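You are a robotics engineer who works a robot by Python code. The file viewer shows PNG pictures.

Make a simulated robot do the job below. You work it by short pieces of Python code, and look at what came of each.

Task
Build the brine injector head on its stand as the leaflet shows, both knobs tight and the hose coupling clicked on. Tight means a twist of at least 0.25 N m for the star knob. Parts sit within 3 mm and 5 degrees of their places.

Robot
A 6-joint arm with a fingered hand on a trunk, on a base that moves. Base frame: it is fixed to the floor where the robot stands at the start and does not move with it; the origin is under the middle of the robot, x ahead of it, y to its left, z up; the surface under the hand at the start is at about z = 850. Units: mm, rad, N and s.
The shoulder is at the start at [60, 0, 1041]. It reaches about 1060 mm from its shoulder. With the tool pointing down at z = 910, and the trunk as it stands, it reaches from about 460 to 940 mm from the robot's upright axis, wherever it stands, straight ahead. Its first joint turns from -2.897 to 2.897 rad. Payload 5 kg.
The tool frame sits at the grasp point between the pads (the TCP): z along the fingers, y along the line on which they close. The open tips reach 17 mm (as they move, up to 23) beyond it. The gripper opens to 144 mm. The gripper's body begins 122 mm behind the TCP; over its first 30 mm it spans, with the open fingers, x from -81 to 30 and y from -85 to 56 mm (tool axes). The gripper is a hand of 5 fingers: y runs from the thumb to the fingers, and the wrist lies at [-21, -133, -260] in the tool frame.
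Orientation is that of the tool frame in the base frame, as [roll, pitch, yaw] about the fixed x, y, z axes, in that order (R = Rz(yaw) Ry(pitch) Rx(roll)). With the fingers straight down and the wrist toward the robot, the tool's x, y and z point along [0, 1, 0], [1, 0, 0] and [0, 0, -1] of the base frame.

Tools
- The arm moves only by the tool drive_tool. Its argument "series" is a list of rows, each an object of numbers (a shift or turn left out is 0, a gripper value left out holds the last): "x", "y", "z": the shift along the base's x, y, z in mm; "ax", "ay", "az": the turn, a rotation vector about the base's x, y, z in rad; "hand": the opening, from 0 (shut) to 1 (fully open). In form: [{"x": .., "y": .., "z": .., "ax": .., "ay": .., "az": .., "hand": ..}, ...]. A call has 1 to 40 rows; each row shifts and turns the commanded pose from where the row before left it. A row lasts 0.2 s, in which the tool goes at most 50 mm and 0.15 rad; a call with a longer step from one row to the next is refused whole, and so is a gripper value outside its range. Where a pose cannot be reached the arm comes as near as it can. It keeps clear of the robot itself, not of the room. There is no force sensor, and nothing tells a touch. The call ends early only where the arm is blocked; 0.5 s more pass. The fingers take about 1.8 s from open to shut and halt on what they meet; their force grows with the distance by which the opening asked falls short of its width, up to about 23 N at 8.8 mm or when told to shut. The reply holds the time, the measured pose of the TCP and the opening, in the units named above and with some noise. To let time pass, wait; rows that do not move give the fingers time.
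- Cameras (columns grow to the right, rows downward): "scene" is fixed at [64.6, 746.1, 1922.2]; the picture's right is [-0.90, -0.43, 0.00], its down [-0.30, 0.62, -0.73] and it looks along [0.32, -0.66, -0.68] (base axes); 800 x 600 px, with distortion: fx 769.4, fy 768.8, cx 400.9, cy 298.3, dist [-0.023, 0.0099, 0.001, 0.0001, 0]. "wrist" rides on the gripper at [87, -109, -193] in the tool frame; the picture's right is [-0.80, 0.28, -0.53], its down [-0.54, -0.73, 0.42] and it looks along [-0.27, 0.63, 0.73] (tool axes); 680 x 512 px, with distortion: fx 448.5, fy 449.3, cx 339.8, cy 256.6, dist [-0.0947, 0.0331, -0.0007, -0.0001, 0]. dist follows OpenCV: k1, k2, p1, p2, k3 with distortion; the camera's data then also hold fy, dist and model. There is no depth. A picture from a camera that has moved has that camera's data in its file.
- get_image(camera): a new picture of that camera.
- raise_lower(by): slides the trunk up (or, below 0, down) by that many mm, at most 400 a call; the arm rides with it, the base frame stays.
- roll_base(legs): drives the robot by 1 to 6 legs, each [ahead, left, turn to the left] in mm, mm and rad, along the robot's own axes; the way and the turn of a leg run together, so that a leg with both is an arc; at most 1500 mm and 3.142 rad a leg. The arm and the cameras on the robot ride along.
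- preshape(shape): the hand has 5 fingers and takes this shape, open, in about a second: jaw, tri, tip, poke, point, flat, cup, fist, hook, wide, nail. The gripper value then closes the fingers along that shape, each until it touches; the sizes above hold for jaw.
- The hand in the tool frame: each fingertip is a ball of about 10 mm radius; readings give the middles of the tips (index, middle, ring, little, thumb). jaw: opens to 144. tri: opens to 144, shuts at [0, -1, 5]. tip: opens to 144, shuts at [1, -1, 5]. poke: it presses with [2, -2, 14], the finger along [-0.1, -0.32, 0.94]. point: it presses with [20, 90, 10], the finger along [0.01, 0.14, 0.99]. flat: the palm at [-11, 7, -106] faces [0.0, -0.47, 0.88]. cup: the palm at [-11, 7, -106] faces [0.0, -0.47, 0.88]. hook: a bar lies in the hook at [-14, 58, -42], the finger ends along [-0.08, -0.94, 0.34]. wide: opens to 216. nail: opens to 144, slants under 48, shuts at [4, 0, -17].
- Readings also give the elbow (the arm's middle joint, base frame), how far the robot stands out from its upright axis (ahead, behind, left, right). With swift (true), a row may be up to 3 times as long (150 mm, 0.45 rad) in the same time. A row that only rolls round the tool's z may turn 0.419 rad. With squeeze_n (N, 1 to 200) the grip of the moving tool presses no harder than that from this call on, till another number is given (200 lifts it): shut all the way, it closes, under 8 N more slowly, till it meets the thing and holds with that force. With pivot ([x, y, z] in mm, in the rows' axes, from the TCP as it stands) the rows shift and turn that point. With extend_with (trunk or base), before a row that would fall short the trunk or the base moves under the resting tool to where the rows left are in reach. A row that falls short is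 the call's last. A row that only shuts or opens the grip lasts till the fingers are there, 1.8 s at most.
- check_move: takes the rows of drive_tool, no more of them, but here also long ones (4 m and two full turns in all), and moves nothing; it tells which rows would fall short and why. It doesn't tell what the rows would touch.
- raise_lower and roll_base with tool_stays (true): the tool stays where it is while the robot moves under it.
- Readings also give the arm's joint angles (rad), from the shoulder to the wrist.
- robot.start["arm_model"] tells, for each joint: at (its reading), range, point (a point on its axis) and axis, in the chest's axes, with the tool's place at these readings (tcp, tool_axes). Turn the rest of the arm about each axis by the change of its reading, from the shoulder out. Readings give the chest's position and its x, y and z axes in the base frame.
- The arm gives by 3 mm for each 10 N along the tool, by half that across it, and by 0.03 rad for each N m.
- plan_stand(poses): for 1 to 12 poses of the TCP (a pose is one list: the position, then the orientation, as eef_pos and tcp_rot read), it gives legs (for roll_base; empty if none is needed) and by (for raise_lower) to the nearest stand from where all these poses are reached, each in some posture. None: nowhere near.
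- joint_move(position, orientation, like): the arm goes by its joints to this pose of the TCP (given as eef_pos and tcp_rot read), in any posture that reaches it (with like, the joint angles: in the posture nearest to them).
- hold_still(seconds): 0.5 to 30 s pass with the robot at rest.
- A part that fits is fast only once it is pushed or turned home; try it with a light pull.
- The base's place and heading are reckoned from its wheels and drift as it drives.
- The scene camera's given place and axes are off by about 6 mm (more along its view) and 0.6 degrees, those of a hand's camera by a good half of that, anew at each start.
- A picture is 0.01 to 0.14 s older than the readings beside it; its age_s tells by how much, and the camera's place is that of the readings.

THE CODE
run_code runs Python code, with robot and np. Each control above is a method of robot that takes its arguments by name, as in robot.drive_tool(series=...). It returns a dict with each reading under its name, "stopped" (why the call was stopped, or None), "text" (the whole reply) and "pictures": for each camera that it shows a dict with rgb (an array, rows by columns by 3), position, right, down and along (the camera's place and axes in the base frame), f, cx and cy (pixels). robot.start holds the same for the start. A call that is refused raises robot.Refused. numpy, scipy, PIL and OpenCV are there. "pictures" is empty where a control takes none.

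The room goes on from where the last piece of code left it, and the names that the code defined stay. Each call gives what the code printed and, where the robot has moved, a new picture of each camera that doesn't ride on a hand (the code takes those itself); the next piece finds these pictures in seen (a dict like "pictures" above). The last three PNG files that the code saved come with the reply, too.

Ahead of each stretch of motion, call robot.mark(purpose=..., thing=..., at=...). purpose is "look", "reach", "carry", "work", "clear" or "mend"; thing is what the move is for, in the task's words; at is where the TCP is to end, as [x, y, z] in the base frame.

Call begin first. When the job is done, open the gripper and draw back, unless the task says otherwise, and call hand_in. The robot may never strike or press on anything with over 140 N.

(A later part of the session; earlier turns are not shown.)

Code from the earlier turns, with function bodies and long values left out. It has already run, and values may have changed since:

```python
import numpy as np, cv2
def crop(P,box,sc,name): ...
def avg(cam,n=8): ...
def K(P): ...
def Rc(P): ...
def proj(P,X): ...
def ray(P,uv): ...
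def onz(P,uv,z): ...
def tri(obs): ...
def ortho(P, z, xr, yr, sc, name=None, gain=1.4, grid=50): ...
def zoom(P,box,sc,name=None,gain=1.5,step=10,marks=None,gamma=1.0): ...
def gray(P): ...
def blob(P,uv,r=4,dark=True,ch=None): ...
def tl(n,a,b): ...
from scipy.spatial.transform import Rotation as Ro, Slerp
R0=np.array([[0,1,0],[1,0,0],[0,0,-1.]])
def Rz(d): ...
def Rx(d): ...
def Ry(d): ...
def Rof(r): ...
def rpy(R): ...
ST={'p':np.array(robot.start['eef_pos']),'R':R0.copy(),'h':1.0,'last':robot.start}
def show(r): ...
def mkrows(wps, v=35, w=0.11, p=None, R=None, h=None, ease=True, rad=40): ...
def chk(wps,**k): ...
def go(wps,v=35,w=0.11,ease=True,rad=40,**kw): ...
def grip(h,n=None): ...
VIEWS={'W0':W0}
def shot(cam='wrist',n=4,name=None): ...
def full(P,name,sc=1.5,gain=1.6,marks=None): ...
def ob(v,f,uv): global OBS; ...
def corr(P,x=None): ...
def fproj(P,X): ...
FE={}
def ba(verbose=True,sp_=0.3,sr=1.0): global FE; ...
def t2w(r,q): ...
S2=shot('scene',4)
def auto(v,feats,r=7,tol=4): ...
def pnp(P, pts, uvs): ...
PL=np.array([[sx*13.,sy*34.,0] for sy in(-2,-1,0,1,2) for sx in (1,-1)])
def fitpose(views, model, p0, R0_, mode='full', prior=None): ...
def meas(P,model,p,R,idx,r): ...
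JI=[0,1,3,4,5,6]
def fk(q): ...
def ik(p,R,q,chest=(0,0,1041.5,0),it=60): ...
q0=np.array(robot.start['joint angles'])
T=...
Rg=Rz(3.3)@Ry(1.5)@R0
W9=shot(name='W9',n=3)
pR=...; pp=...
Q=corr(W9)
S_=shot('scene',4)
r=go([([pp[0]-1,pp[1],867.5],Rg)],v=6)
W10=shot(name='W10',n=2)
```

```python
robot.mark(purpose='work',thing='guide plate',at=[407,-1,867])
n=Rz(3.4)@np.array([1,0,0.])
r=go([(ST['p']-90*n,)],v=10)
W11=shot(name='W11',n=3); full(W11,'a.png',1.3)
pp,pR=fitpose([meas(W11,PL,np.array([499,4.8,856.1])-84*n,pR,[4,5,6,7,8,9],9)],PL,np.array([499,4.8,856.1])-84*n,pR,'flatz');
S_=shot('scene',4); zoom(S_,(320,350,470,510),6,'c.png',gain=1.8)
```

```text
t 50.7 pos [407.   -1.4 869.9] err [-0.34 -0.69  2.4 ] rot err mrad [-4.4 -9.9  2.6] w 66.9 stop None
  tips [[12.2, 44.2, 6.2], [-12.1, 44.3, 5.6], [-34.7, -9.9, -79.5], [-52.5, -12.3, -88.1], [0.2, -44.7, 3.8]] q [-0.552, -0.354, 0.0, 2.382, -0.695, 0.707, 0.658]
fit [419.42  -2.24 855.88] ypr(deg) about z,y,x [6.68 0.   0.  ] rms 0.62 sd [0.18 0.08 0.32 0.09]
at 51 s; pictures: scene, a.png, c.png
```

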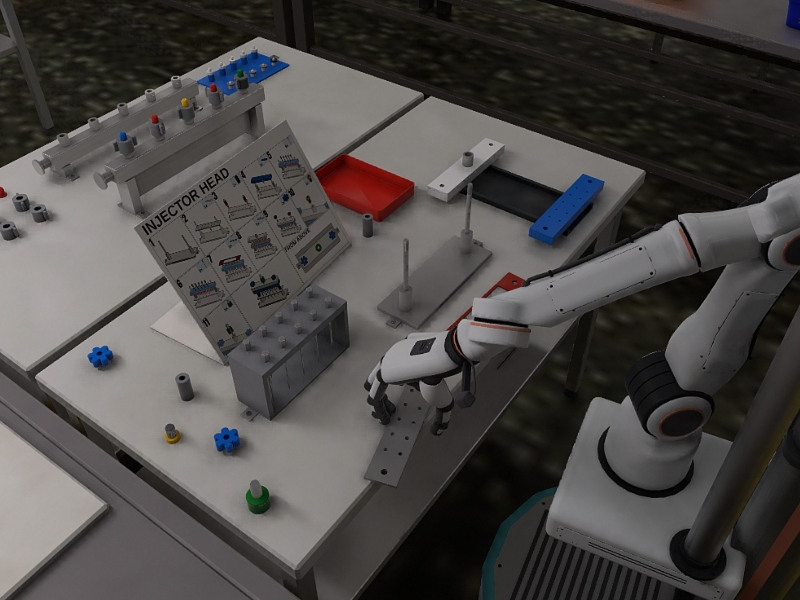

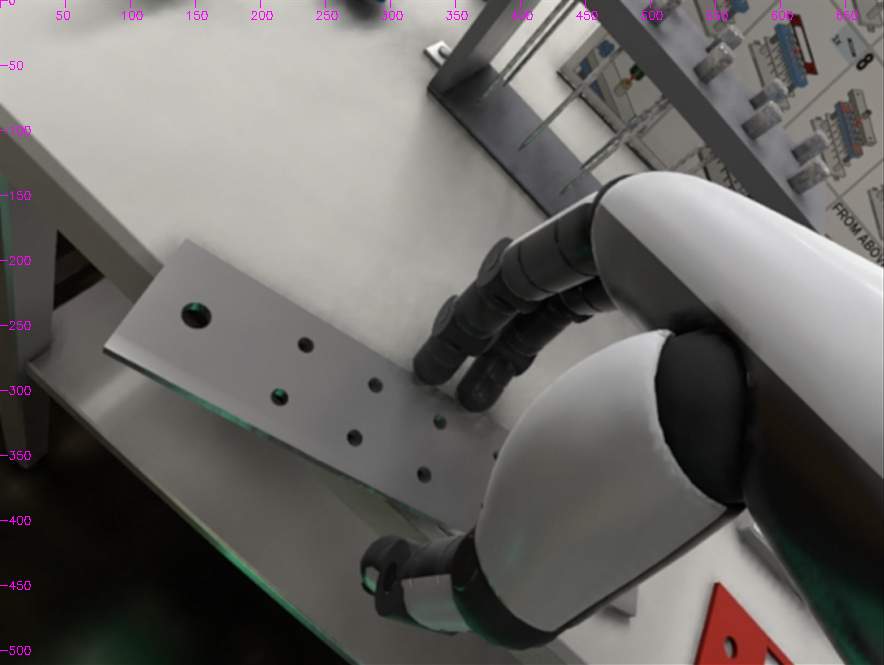

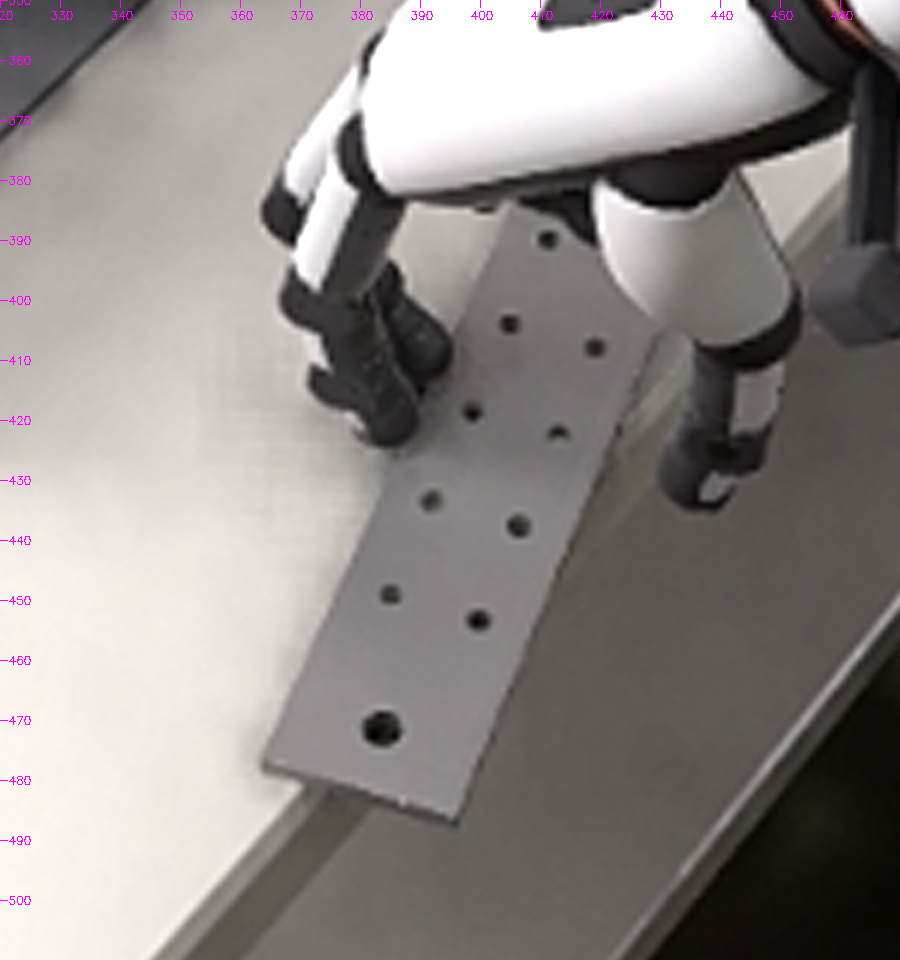

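```python
robot.mark(purpose='reach',thing='guide plate',at=[409,-3,858])
n=Rz(6.7)@np.array([1,0,0.])
Re=Rz(6.7)@Ry(-7)@R0
c0=np.array([pp[0],pp[1],0])
r=go([(c0-4*n+[0,0,865],Rz(6.7)@Ry(-3)@R0),(c0-4*n+[0,0,857.5],Re)],v=5,rad=3)
r=robot.hold_still(seconds=0.5); show(r)
def tipsw(r): return np.array([t2w(r,t) for t in r['fingertips']])
print(tipsw(r))
W11=shot(name='W12',n=3); zoom(W11,(200,230,440,510),3.2,'a.png',gain=2.0)
pp,pR=fitpose([meas(W11,PL,pp,pR,[4,5,6,7,8,9],9)],PL,pp,pR,'flatz');
S_=shot('scene',4); zoom(S_,(350,370,460,460),8,'c.png',gain=2)
```

```text
t 52.2 pos [413.8  -4.5 860.1] err [-1.65 -1.79  2.6 ] rot err mrad [-1.2 -6.6  3.3] w 67.7 stop None
  tips [[12.0, 44.2, 4.6], [-11.8, 43.1, 4.5], [-34.7, -9.9, -79.5], [-52.5, -12.3, -88.1], [0.2, -44.7, 3.8]] q [-0.56, -0.414, 0.0, 2.505, -0.902, 0.517, 0.916]
t 52.7 pos [414.7  -4.  861.3] err [-0.75 -1.29  3.8 ] rot err mrad [-0.9 -9.6  2.3] w 67.1 stop None
  tips [[12.3, 44.7, 6.7], [-12.0, 45.2, 5.4], [-34.7, -9.9, -79.5], [-52.5, -12.3, -88.1], [0.2, -44.7, 3.8]] q [-0.562, -0.415, 0.0, 2.506, -0.906, 0.515, 0.918]
[[458.11  13.59 860.5 ]
 [461.32 -10.5  861.9 ]
 [398.71 -40.71 938.88]
 [397.34 -58.78 947.13]
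 [371.17  -9.03 851.67]]
fit [417.5   -2.58 856.32] ypr(deg) about z,y,x [6.66 0.   0.  ] rms 0.43 sd [0.21 0.07 0.27 0.09]
at 53 s; pictures: scene, a.png, c.png
```

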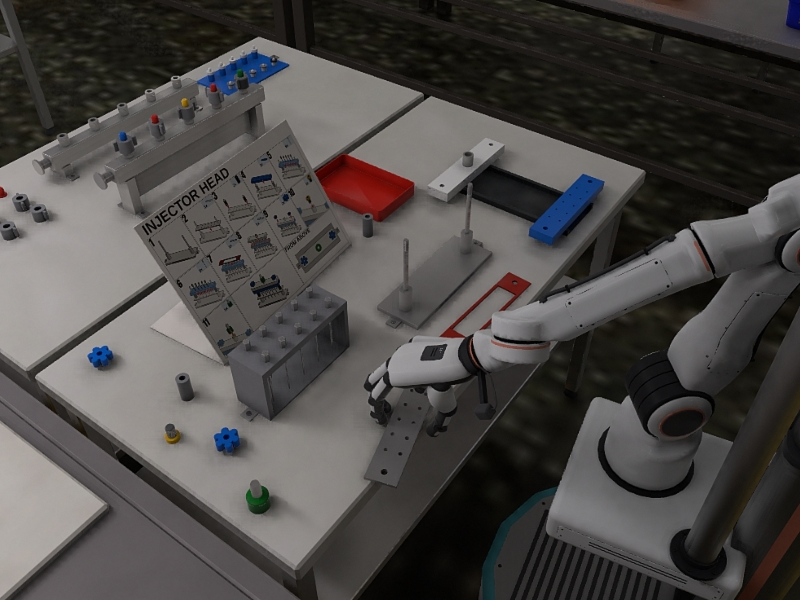

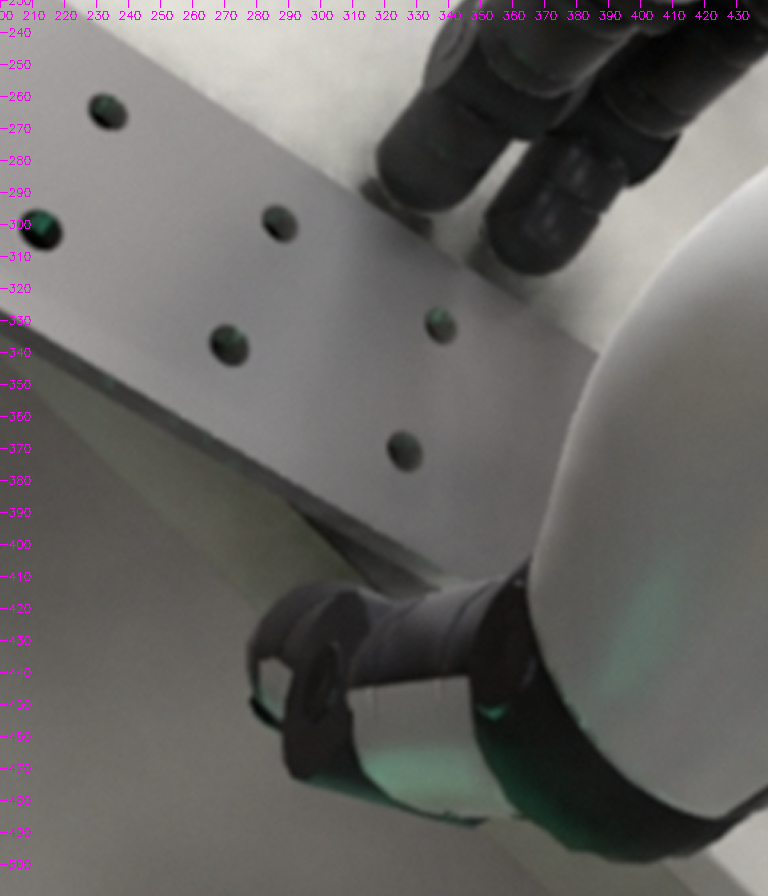

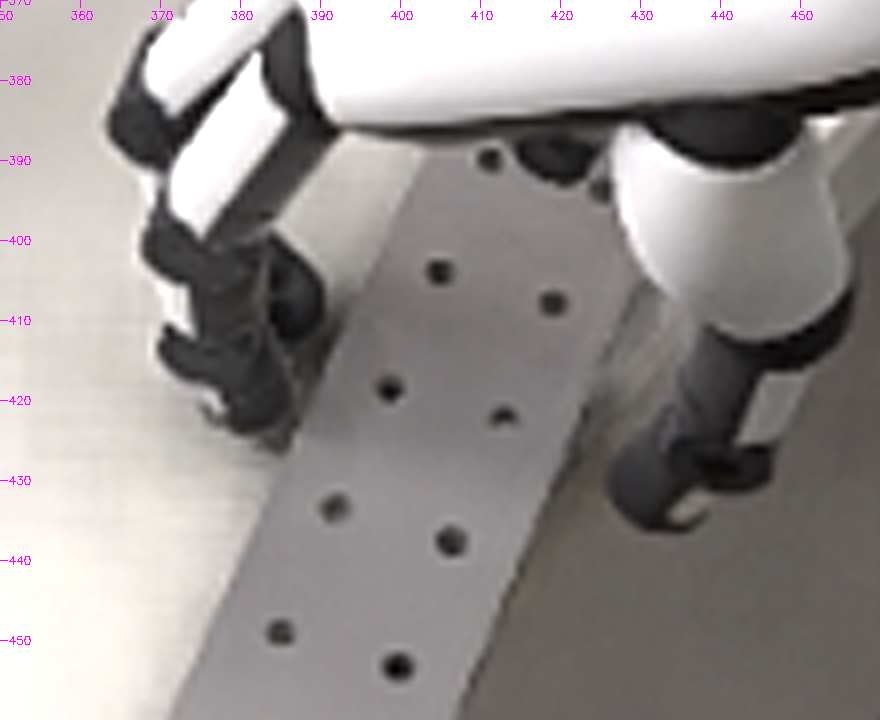

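```python
def chest(): 
    r=ST['last']; return tuple(r['chest position'])+(np.degrees(r['robot x, y, heading'][2]),)
qn=ST['last']['joint angles']
for dz in (0,-50,-90):
    ch=np.array(chest()); ch[2]+=dz
    for tl_ in (-12,-16,-20):
        q,e=ik([408,-3,855],Rz(6.7)@Ry(tl_)@R0,qn,ch); q2,e2=ik([519,-368,908],Rz(-10.5)@Ry(tl_)@R0,q0,ch); print(dz,tl_,q[JI],round(e),q2[JI],round(e2))
zoom(VIEWS['W12'],(265,395,345,490),9,'a.png',gain=2.5)
zoom(S_,(360,390,400,435),20,'b.png',gain=2.0,step=5)
zoom(S2,(310,365,350,415),20,'c.png',gain=2.0,step=5)
```

```text
0 -12 [-0.61 -0.46  2.57 -1.19  0.49  1.24] 19 [ 0.5  -0.2   2.24  0.64  0.41 -1.02] 0
0 -16 [-0.64 -0.49  2.57 -1.41  0.5   1.46] 60 [ 0.51 -0.22  2.3   0.93  0.35 -1.29] 0
0 -20 [-0.68 -0.52  2.57 -1.61  0.54  1.66] 102 [ 0.52 -0.25  2.36  1.29  0.34 -1.64] 0
-50 -12 [-0.61 -0.53  2.51 -0.96  0.6   0.93] 0 [ 0.5  -0.25  2.16  0.42  0.53 -0.85] 0
-50 -16 [-0.64 -0.56  2.56 -1.14  0.58  1.12] 0 [ 0.51 -0.28  2.22  0.62  0.46 -1.01] 0
-50 -20 [-0.68 -0.59  2.57 -1.33  0.58  1.32] 38 [ 0.52 -0.31  2.28  0.88  0.4  -1.24] 0
-90 -12 [-0.61 -0.57  2.43 -0.87  0.7   0.76] 0 [ 0.5  -0.27  2.08  0.3   0.64 -0.78] 0
-90 -16 [-0.64 -0.6   2.49 -1.01  0.66  0.92] 0 [ 0.51 -0.31  2.14  0.45  0.55 -0.88] 0
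-90 -20 [-0.68 -0.64  2.54 -1.17  0.64  1.09] 0 [ 0.52 -0.34  2.21  0.65  0.48 -1.04] 0
at 53 s; pictures: a.png, b.png, c.png
```

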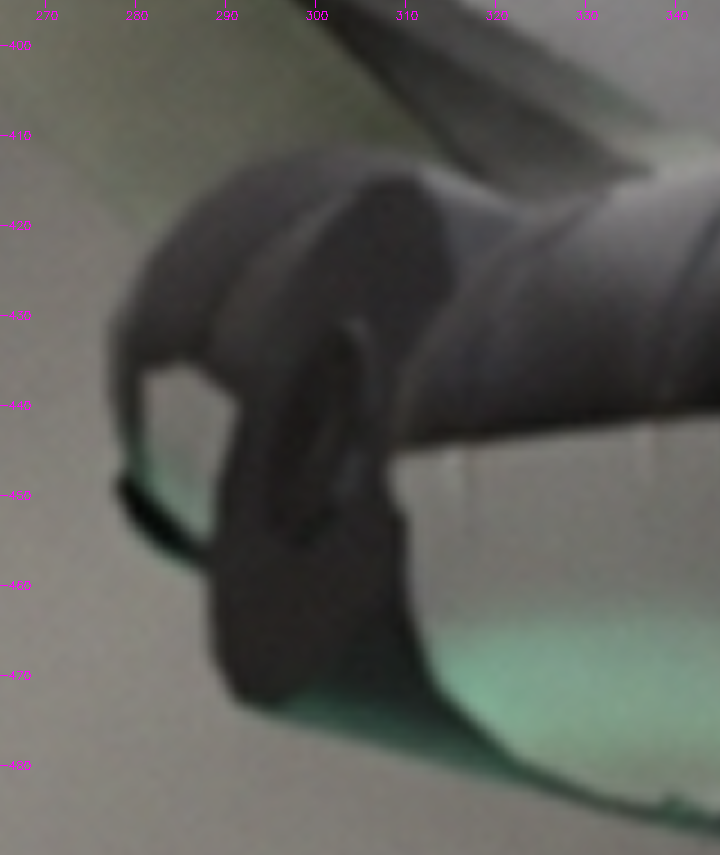

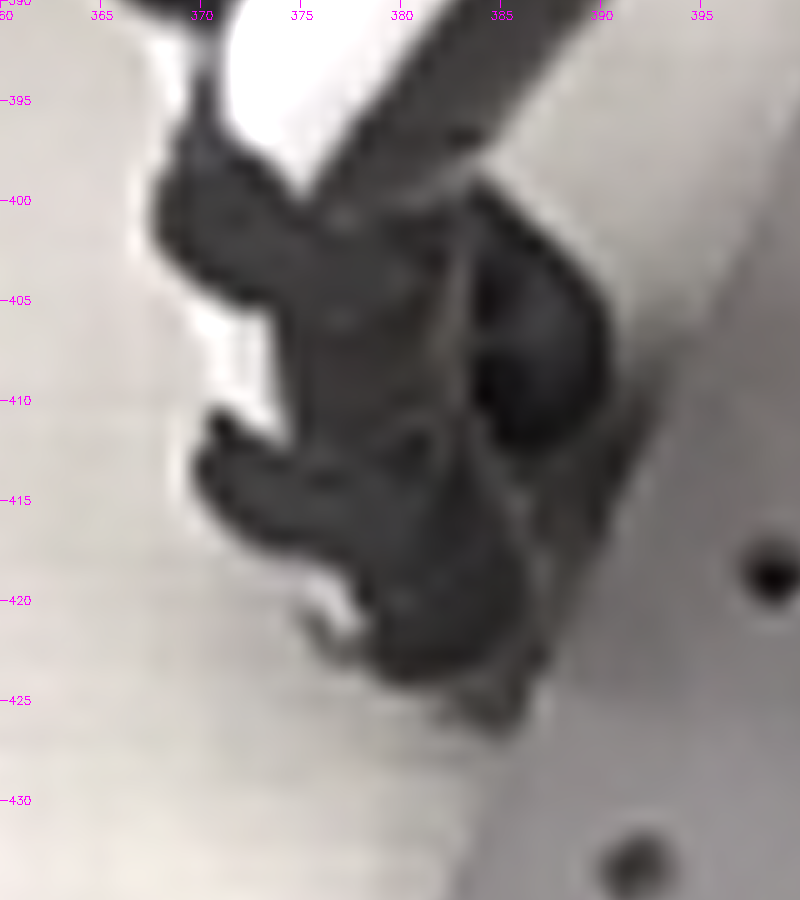

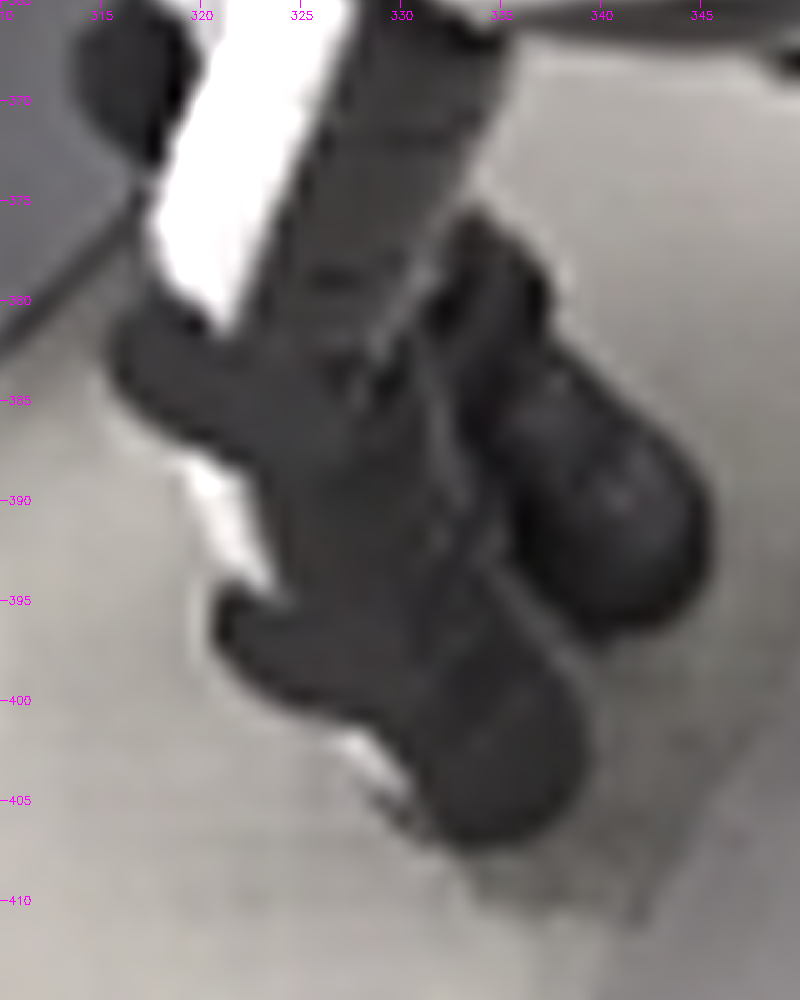

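```python
def tcp_for(R,local,world): return np.array(world,float)-R@np.array(local,float)
r=go([(ST['p']+[0,0,5.5],)],v=6)
r=robot.raise_lower(by=-90,tool_stays=True); show(r)
Re=Rz(6.7)@Ry(-16)@R0
c0=np.array([418.3,-2.4,0])
fl_=[0,44.3,5.6]
r=go([(tcp_for(Re,fl_,c0+39*n+[0,0,862]),Re),(tcp_for(Re,fl_,c0+39*n+[0,0,858.3]),Re)],v=5,w=0.06,rad=2)
r=robot.hold_still(seconds=0.5); show(r)
print(tipsw(r))
W11=shot(name='W12',n=3); zoom(W11,(200,230,440,510),3.2,'a.png',gain=2.0)
pp,pR=fitpose([meas(W11,PL,pp,pR,[4,5,6,7,8,9],9)],PL,pp,pR,'flatz');
S_=shot('scene',4); zoom(S_,(350,370,460,460),8,'c.png',gain=2)
```

```text
t 53.5 pos [413.8  -2.8 863. ] err [-1.65 -0.09  0.  ] rot err mrad [-5.  -0.   3.3] w 68.2 stop None
  tips [[11.9, 43.4, 4.7], [-12.6, 44.8, 6.8], [-34.7, -9.9, -79.5], [-52.5, -12.3, -88.1], [0.2, -44.7, 3.8]] q [-0.562, -0.417, 0.0, 2.498, -0.888, 0.527, 0.892]
t 54.9 pos [414.   -2.7 863.5] err [-1.45  0.01  0.5 ] rot err mrad [-4.   0.1  3.3] w 67.9 stop None
  tips [[11.9, 43.4, 4.7], [-12.9, 43.5, 4.9], [-34.7, -9.9, -79.5], [-52.5, -12.3, -88.1], [0.2, -44.7, 3.8]] q [-0.562, -0.469, 0.0, 2.421, -0.77, 0.646, 0.691]
t 55.7 pos [413.7  -3.  863. ] err [ 0.49 -0.   11.53] rot err mrad [-19.7 131.3   3. ] w 67.9 stop None
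  tips [[11.9, 43.4, 4.7], [-12.9, 43.5, 4.9], [-34.7, -9.9, -79.5], [-52.5, -12.3, -88.1], [0.2, -44.7, 3.8]] q [-0.574, -0.485, 0.0, 2.447, -0.824, 0.627, 0.756]
t 56.2 pos [413.8  -3.1 862.9] err [ 0.59 -0.1  11.43] rot err mrad [-19.7 131.3   3. ] w 67.9 stop None
  tips [[11.9, 43.4, 4.7], [-12.9, 43.5, 4.9], [-34.7, -9.9, -79.5], [-52.5, -12.3, -88.1], [0.2, -44.7, 3.8]] q [-0.574, -0.485, 0.0, 2.445, -0.822, 0.628, 0.756]
[[455.68  13.95 864.54]
 [458.78 -10.65 864.46]
 [396.67 -39.81 940.24]
 [395.2  -57.88 948.47]
 [370.43  -8.18 852.61]]
fit [418.65  -3.06 856.65] ypr(deg) about z,y,x [6.56 0.   0.  ] rms 0.68 sd [0.22 0.07 0.27 0.09]
at 56 s; pictures: scene, a.png, c.png
```

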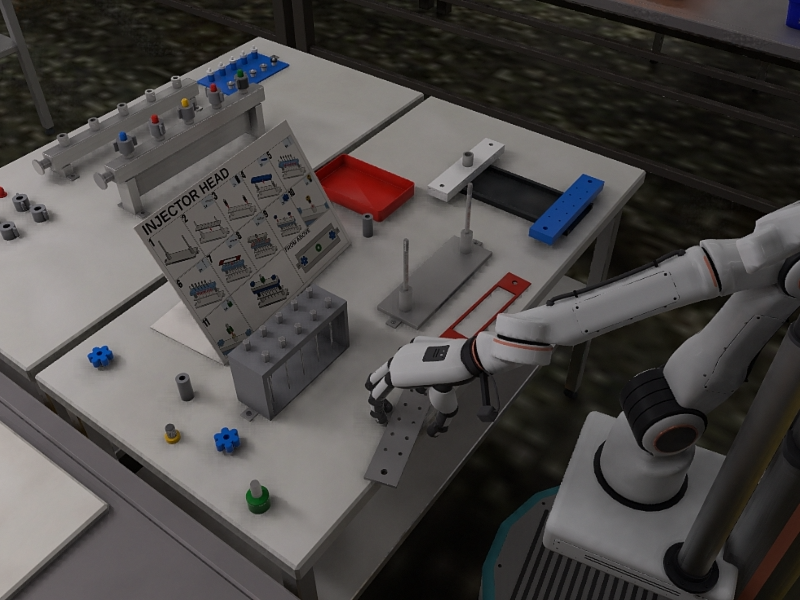

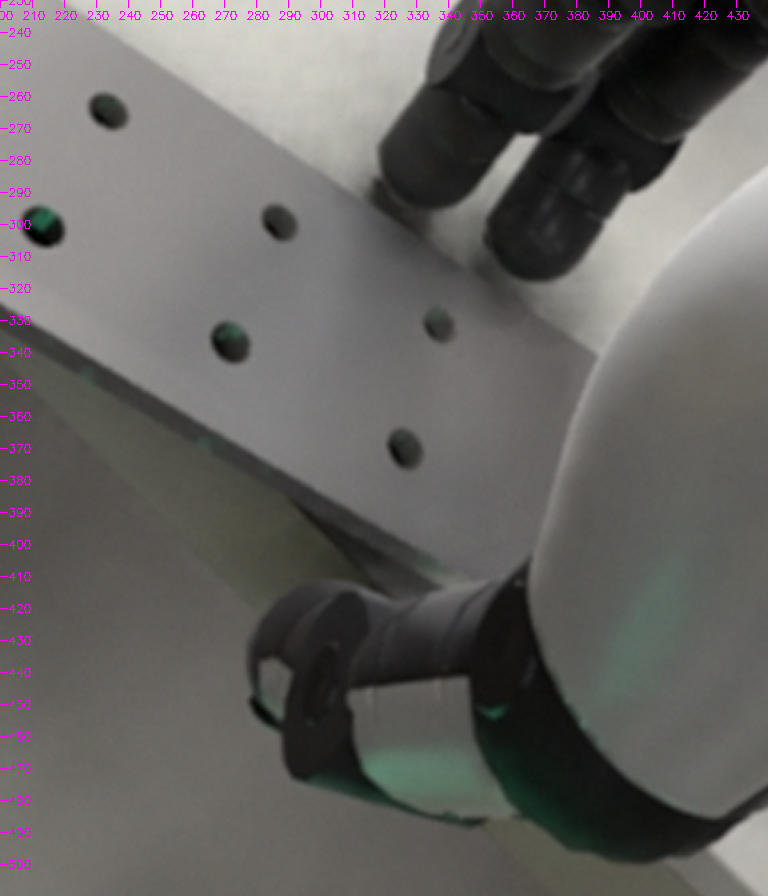

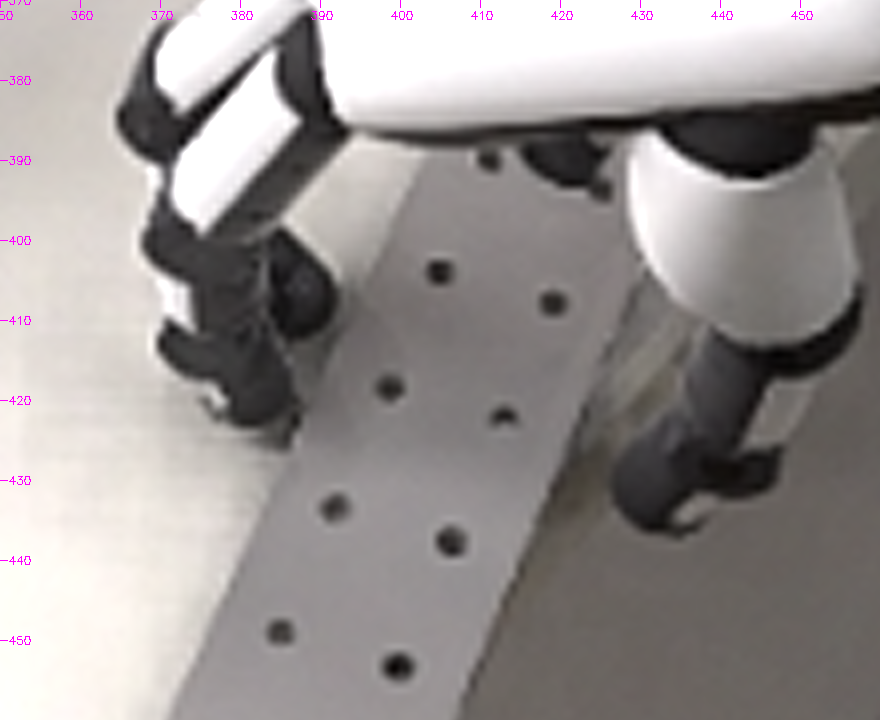

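```python
def sync():
    r=ST['last']; ST['p']=np.array(r['eef_pos']); ST['R']=Rof(r)
sync()
r=chk([(tcp_for(Re,fl_,c0+39*n+[0,0,862]),Re),(tcp_for(Re,fl_,c0+39*n+[0,0,858.3]),Re)],v=5,w=0.06,rad=2)
print(r['text'])
print(ST['last']['text'])
```

```text
5 would fall short: row 4 (row 4: the arm would meet the robot's body; short by 3.0 mm and 0.017 rad; no clear posture reaches the last pose from here; it does with the base -71.0 mm ahead and 71.0 to the left; it does with the tool turned by [-0.035, 0.262, 0.0] rad about the base axes; with extend_with the robot looks for a place from which the rows are in reach)
fingertips at the last pose, as now bent (base frame): [[455.0, 14.0, 858.0], [458.0, -11.0, 857.0], [386.0, -42.0, 923.0], [384.0, -59.0, 931.0], [372.0, -8.0, 834.0]]
would fall short: row 4 (row 4: the arm would meet the robot's body; short by 3.0 mm and 0.017 rad; no clear posture reaches the last pose from here; it does with the base -71.0 mm ahead and 71.0 to the left; it does with the tool turned by [-0.035, 0.262, 0.0] rad about the base axes; with extend_with the robot looks for a place from which the rows are in reach)
fingertips at the last pose, as now bent (base frame): [[455.0, 14.0, 858.0], [458.0, -11.0, 857.0], [386.0, -42.0, 923.0], [384.0, -59.0, 931.0], [372.0, -8.0, 834.0]]
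t: 56.2
eef_pos: [413.8, -3.1, 862.9]
tcp_rot: [2.995, 0.004, 1.691]
width: 67.9
shape: tri
fingertips: [[11.9, 43.4, 4.7], [-12.9, 43.5, 4.9], [-34.7, -9.9, -79.5], [-52.5, -12.3, -88.1], [0.2, -44.7, 3.8]]
joint angles: [-0.574, -0.485, 0.0, 2.445, -0.822, 0.628, 0.756]
elbow: [-84.8, -259.5, 1220.4]
trunk travel left (down, up): [-297.0, 293.0]
robot x, y, heading: [-32.1, -184.1, -0.002]
stands out: [537.0, 319.0, 319.0, 319.0]
chest position: [-34.0, -187.9, 888.8]
chest axes: [[1.0, 0.0021, 0.0], [-0.0021, 1.0, -0.0006], [0.0, 0.0006, 1.0]]
at 56 s; pictures: scene
```

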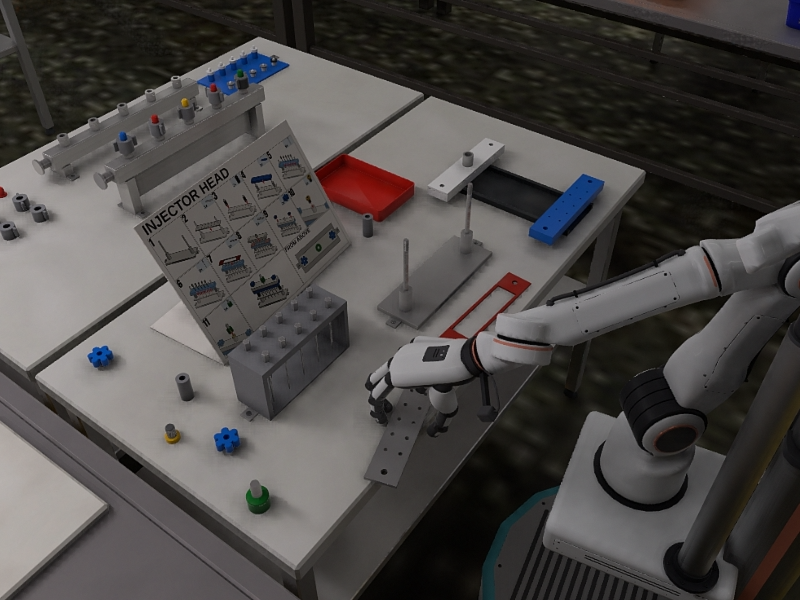

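```python
r=robot.roll_base(legs=[[-55,0,0]],tool_stays=True); ST['last']=r; sync(); show(r)
W11=shot(name='W12',n=2)
pp,pR=fitpose([meas(W11,PL,pp,pR,[4,5,6,7,8,9],9)],PL,pp,pR,'flatz');
def go(wps,v=35,w=0.11,ease=True,rad=40,quiet=False,**kw):
    rows,p,R,h=mkrows(wps,v,w,ease=ease,rad=rad)
    for i in range(0,len(rows),40):
        r=robot.drive_tool(series=rows[i:i+40],**kw)
        short=not r['text'].startswith('t:')
        if r['stopped'] or short: break
    ST['p'],ST['R'],ST['h']=p,R,h
    if quiet: ST['last']=r
    else: show(r)
    if r['stopped'] or short: print('!!',r['text'][:400])
    if np.linalg.norm(np.array(r['eef_pos'])-p)>8 or Ro.from_matrix(Rof(r)@R.T).magnitude()>0.04:
        print('!! far from the aim:',r['text'][:300],'...',r['text'][-300:]); sync()
    return r
Re=Rz(6.6)@Ry(-12)@R0
c0=np.array([pp[0],pp[1],0])
wp=[(tcp_for(Re,fl_,c0+40*n+[0,0,863]),Re),(tcp_for(Re,fl_,c0+40*n+[0,0,859]),Re)]
chk(wp+[(wp[1][0]-10*n,)],v=5,w=0.06,rad=2)
r=go(wp,v=5,w=0.06,rad=2)
print(tipsw(r))
W11=shot(name='W12',n=3); zoom(W11,(200,230,440,510),3.2,'a.png',gain=2.0)
pp,pR=fitpose([meas(W11,PL,pp,pR,[4,5,6,7,8,9],9)],PL,pp,pR,'flatz');
```

```text
t 57.8 pos [412.1  -3.1 862. ] err [0. 0. 0.] rot err mrad [0. 0. 0.] w 67.9 stop None
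  tips [[11.9, 43.4, 4.7], [-12.9, 43.5, 4.9], [-34.7, -9.9, -79.5], [-52.5, -12.3, -88.1], [0.2, -44.7, 3.8]] q [-0.476, -0.333, 0.0, 2.335, -0.752, 0.52, 0.691]
fit [417.4   -2.6  857.54] ypr(deg) about z,y,x [6.66 0.   0.  ] rms 0.46 sd [0.22 0.07 0.27 0.1 ]
5 every row is in reach
fingertips at the last pose, as now bent (base frame): [[446.0, 12.0, 860.0], [449.0, -13.0, 860.0], [381.0, -43.0, 931.0], [379.0, -60.0, 939.0], [360.0, -10.0, 842.0]]
t 58.7 pos [412.7  -4.  857.5] err [-0.23 -0.95  2.23] rot err mrad [-1.7 -2.4 -3. ] w 68.3 stop None
  tips [[11.9, 43.4, 4.7], [-12.9, 43.5, 4.9], [-34.7, -9.9, -79.5], [-52.5, -12.3, -88.1], [0.2, -44.7, 3.8]] q [-0.494, -0.353, 0.0, 2.393, -0.932, 0.463, 0.916]
[[454.51  12.7  862.  ]
 [457.43 -11.93 861.87]
 [390.36 -41.28 933.22]
 [388.22 -59.42 941.16]
 [370.05  -8.63 844.4 ]]
fit [418.39  -3.86 856.79] ypr(deg) about z,y,x [6.83 0.   0.  ] rms 1.08 sd [0.23 0.07 0.25 0.1 ]
at 59 s; pictures: scene, a.png
```

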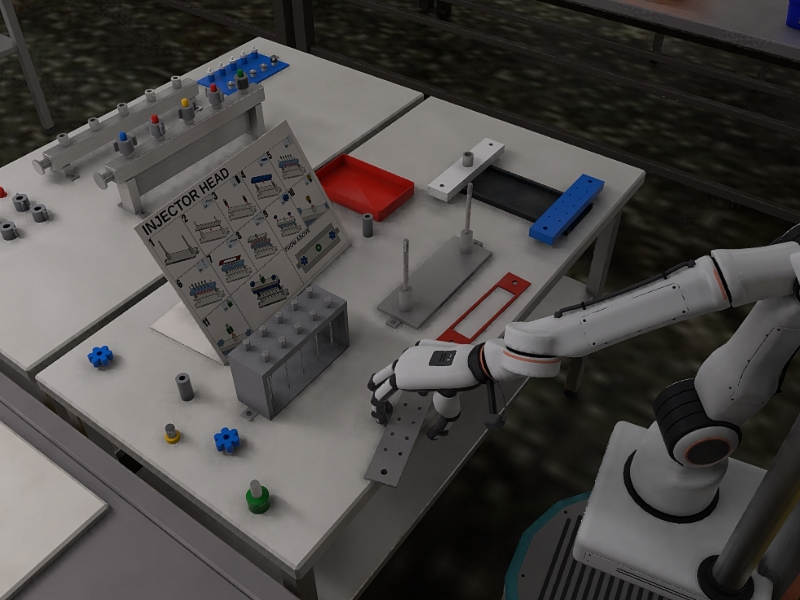

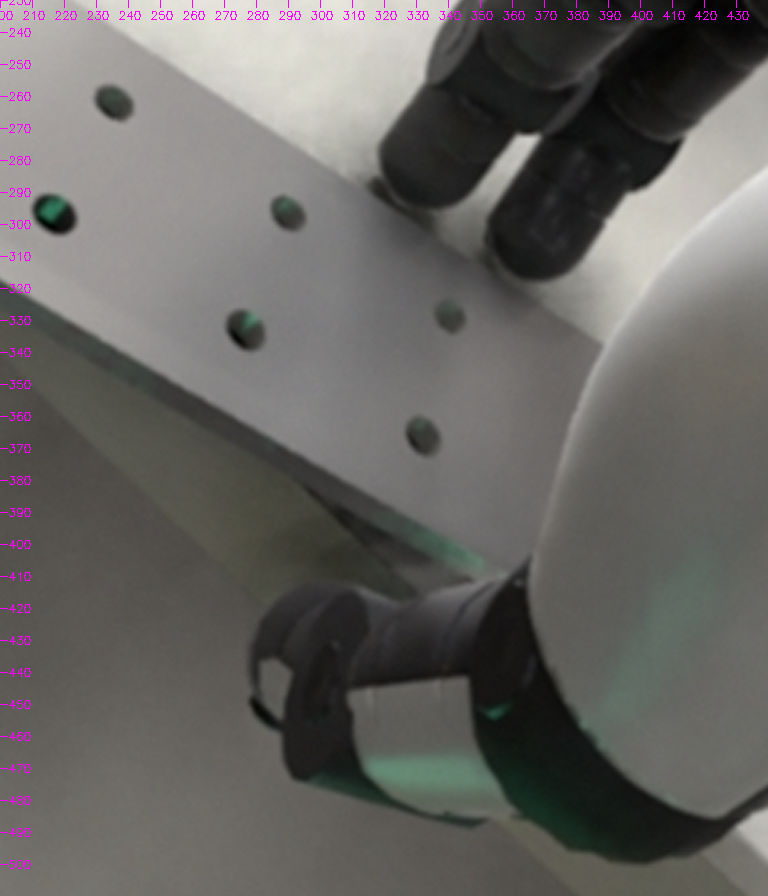

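```python
r=go([(ST['p']-7*n,)],v=4)
W11=shot(name='W13',n=2); pp,pR=fitpose([meas(W11,PL,pp-6*n,pR,[4,5,6,7,8,9],9)],PL,pp-6*n,pR,'flatz'); print(tipsw(r))
r=grip(0.0,15)
r=robot.hold_still(seconds=0.5); show(r); print(tipsw(r))
W11=shot(name='W14',n=3); zoom(W11,(200,230,440,510),3.2,'a.png',gain=2.0)
pp,pR=fitpose([meas(W11,PL,pp,pR,[4,5,6,7,8,9],9)],PL,pp,pR,'full');
S_=shot('scene',4); zoom(S_,(350,370,460,500),7,'c.png',gain=2)
```

```text
t 59.7 pos [407.3  -4.9 857.7] err [ 1.33 -1.04  2.43] rot err mrad [-0.4 -5.2  0. ] w 68.4 stop None
  tips [[12.1, 45.5, 6.4], [-11.0, 45.7, 5.9], [-34.7, -9.9, -79.5], [-52.5, -12.3, -88.1], [0.2, -44.7, 3.8]] q [-0.503, -0.374, 0.0, 2.409, -0.941, 0.471, 0.92]
fit [418.19  -2.2  857.78] ypr(deg) about z,y,x [7.05 0.   0.  ] rms 3.06 sd [0.24 0.07 0.25 0.1 ]
[[451.42  12.39 861.12]
 [454.17 -10.55 861.68]
 [384.85 -42.35 933.3 ]
 [382.75 -60.51 941.21]
 [364.7   -9.64 844.47]]
t 62.2 pos [406.7  -3.9 857.9] err [ 0.73 -0.04  2.63] rot err mrad [-1.6 -3.4 -2. ] w 55.1 stop None
  tips [[13.4, 45.6, 5.8], [-12.7, 44.8, 5.6], [-35.6, -10.1, -82.6], [-51.2, -10.0, -91.6], [0.2, -27.7, 4.5]] q [-0.503, -0.375, 0.0, 2.409, -0.939, 0.473, 0.918]
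t 62.7 pos [406.7  -3.9 857.9] err [ 0.73 -0.04  2.63] rot err mrad [-1.6 -3.4 -2. ] w 54.9 stop None
  tips [[13.4, 45.6, 5.8], [-12.7, 44.8, 5.6], [-35.3, -10.0, -83.8], [-50.9, -9.0, -92.9], [0.2, -27.7, 4.5]] q [-0.503, -0.375, 0.0, 2.409, -0.939, 0.473, 0.92]
[[450.69  14.6  861.83]
 [452.82 -11.43 861.9 ]
 [383.39 -41.92 937.77]
 [384.21 -57.51 946.91]
 [380.72  -6.67 847.66]]
fit [418.04  -2.56 857.31] ypr(deg) about z,y,x [ 6.61 -1.84 -1.  ] rms 2.81 sd [0.26 0.07 0.26 0.23 0.29 0.18]
at 63 s; pictures: scene, a.png, c.png
```

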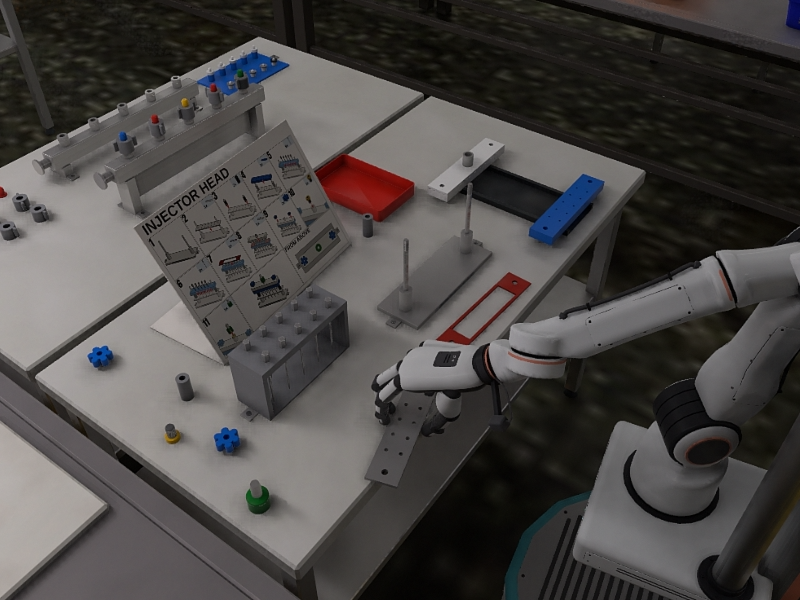

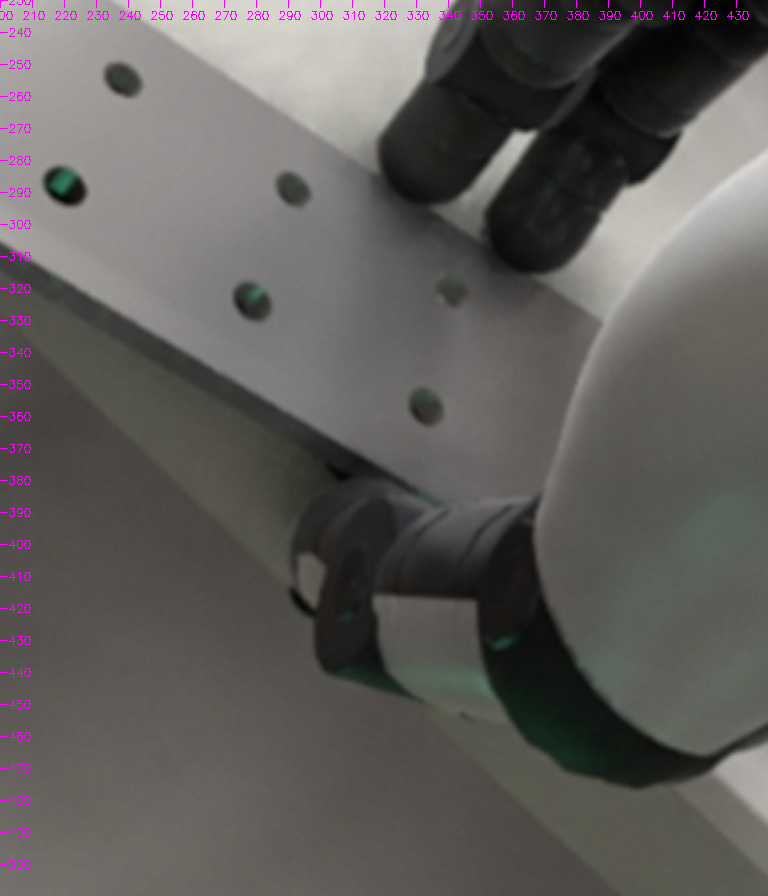

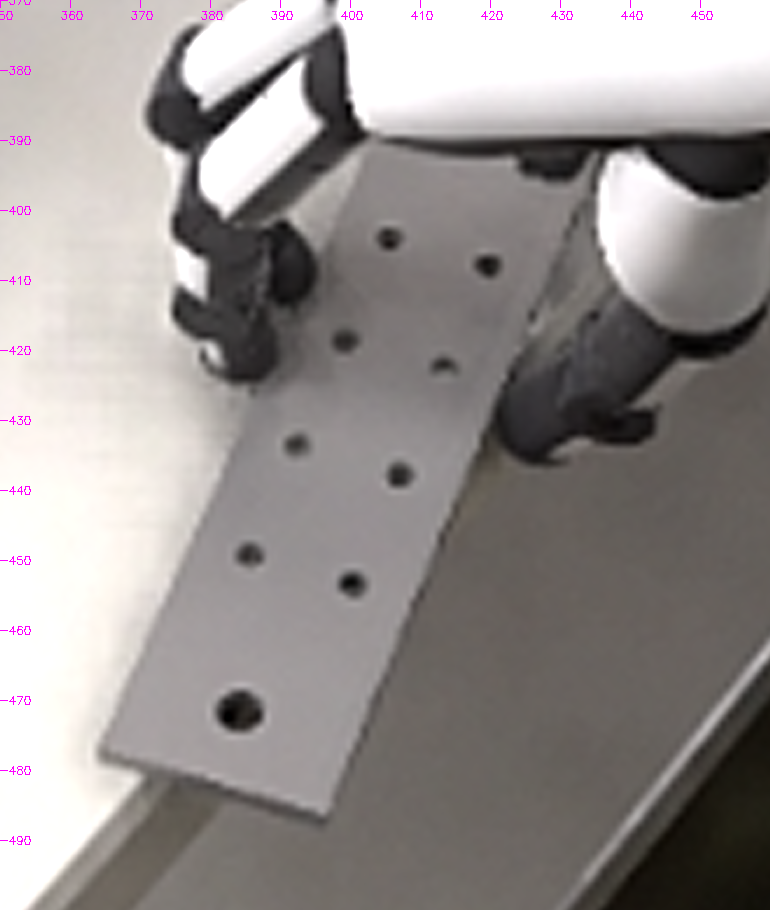

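```python
robot.mark(purpose='carry',thing='guide plate',at=[519,-368,908])
r=go([(ST['p']+[0,0,14],)],v=3,ease=False); print(tipsw(r))
W11=shot(name='W15',n=3); zoom(W11,(40,150,440,510),2.4,'a.png',gain=2.0)
S_=shot('scene',4); zoom(S_,(350,350,460,500),7,'c.png',gain=2)
```

```text
t 64.1 pos [406.2  -5.1 870. ] err [ 0.23 -1.24  0.73] rot err mrad [-1.2  1.7  0. ] w 48.0 stop None
  tips [[12.4, 39.6, 5.9], [-11.7, 39.6, 5.4], [-36.0, -9.4, -85.8], [-51.8, -10.5, -93.9], [-0.1, -22.2, 2.7]] q [-0.503, -0.387, 0.0, 2.384, -0.876, 0.508, 0.834]
[[444.48  11.81 872.38]
 [447.14 -12.14 872.89]
 [383.62 -43.87 952.06]
 [382.71 -59.87 959.77]
 [385.19  -7.64 862.78]]
at 65 s; pictures: scene, a.png, c.png
```

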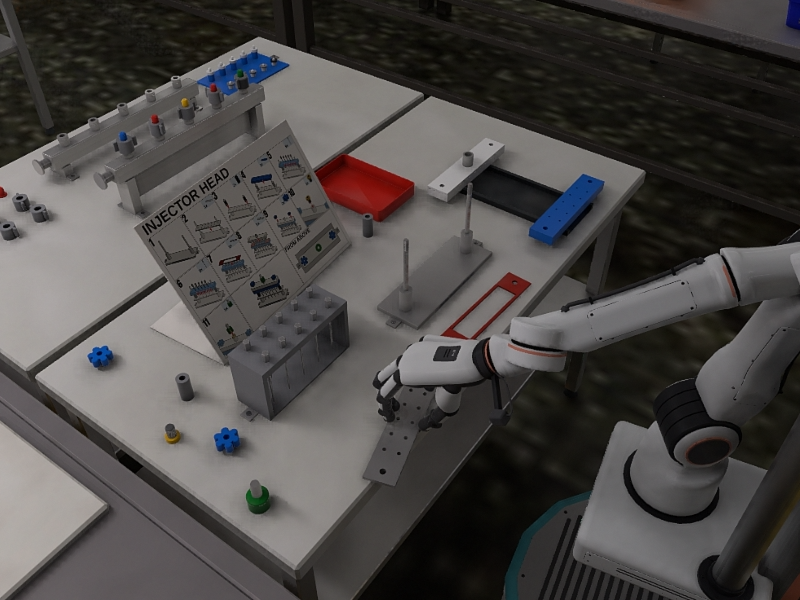

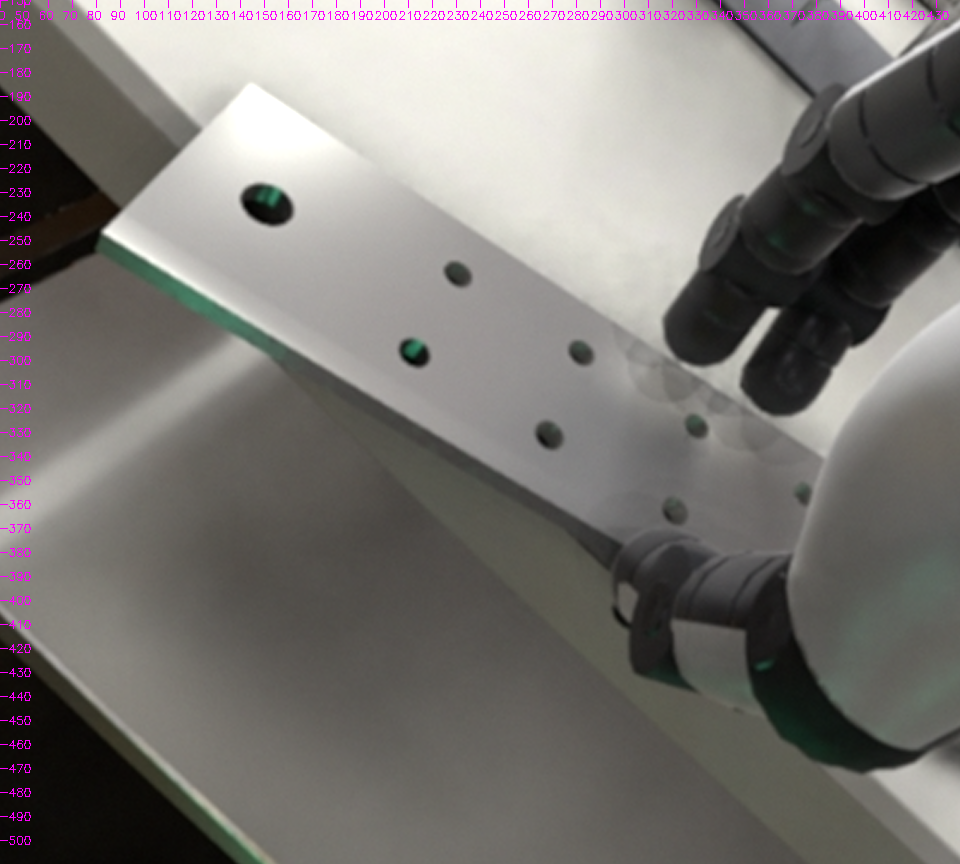

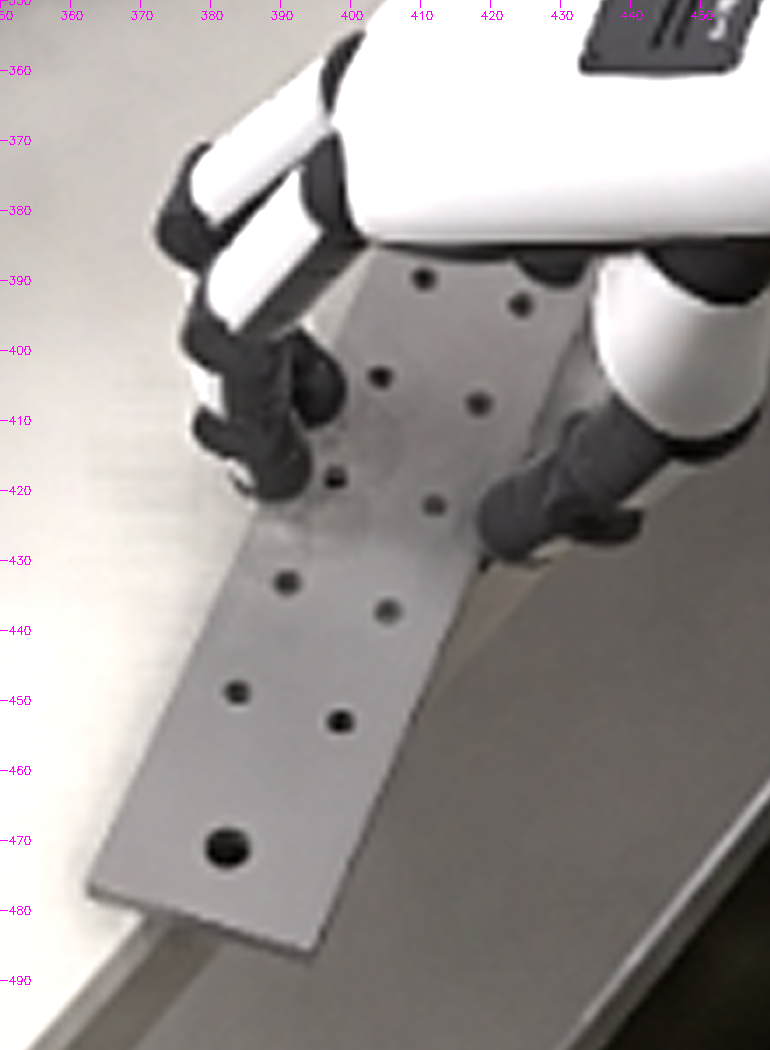

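```python
W15=VIEWS['W15']
pp,pR=fitpose([meas(W15,PL,pp+2*n,Rz(6.7),[4,5,6,7,8,9],9)],PL,pp+2*n,Rz(6.7),'flatz')
Q=corr(W15)
zoom(W15,(0,100,330,440),3,'a.png',gain=2.2,marks=fproj(Q,[[392+0.182*y,y,846] for y in range(20,200,20)]+[[396+0.182*y,y,850] for y in range(20,200,20)]))
def ax_(yaw): return Rz(yaw)@np.array([1,0,0.]),Rz(yaw)@np.array([0,1,0.])
cor=pp+40*ax_(6.7)[1]; cor[2]=0
pk=[2,-2,14]
def pokepose(th,gap=0,z=851.8):
    nn,aa=ax_(6.7+th); R=Rz(20)@Ry(-0.12*th)@R0
    return (tcp_for(R,pk,cor-(38.5+gap)*nn-140*aa+[0,0,z]),R)
wp=[(ST['p']+[0,0,35],Rz(10)@Ry(-5)@R0),pokepose(0,8,890),pokepose(0,8)]+[pokepose(t) for t in range(0,56,5)]
r=chk(wp,v=15)
for w_ in wp[::3]: print(w_[0],ik(w_[0],w_[1],ST['last']['joint angles'],chest()))
```

```text
fit [419.18  -1.95 856.2 ] ypr(deg) about z,y,x [6.08 0.   0.  ] rms 1.39 sd [0.26 0.07 0.28 0.1 ]
23 every row is in reach
fingertips at the last pose, as now bent (base frame): [[552.0, -41.0, 866.0], [560.0, -63.0, 866.0], [516.0, -105.0, 950.0], [519.0, -121.0, 957.0], [502.0, -72.0, 861.0]]
[405.97  -3.86 904.27] (array([-0.44, -0.35,  0.  ,  2.22, -0.5 ,  0.68,  0.3 ]), np.float64(0.16230973956385755))
[ 395.18 -106.96  865.8 ] (array([-0.05, -0.36,  0.  ,  2.29,  0.13,  0.71, -0.68]), np.float64(0.0016547590845786121))
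[ 432.66 -107.89  865.86] (array([-0.03, -0.27,  0.  ,  2.23,  0.2 ,  0.65, -0.73]), np.float64(0.013938839332921326))
[469.05 -98.98 865.9 ] (array([-0.05, -0.18,  0.  ,  2.16,  0.25,  0.59, -0.74]), np.float64(0.018486350267793737))
[501.84 -80.86 865.93] (array([-0.08, -0.1 ,  0.  ,  2.09,  0.27,  0.53, -0.7 ]), np.float64(0.007210076800048655))
at 67 s; pictures: scene, a.png
```

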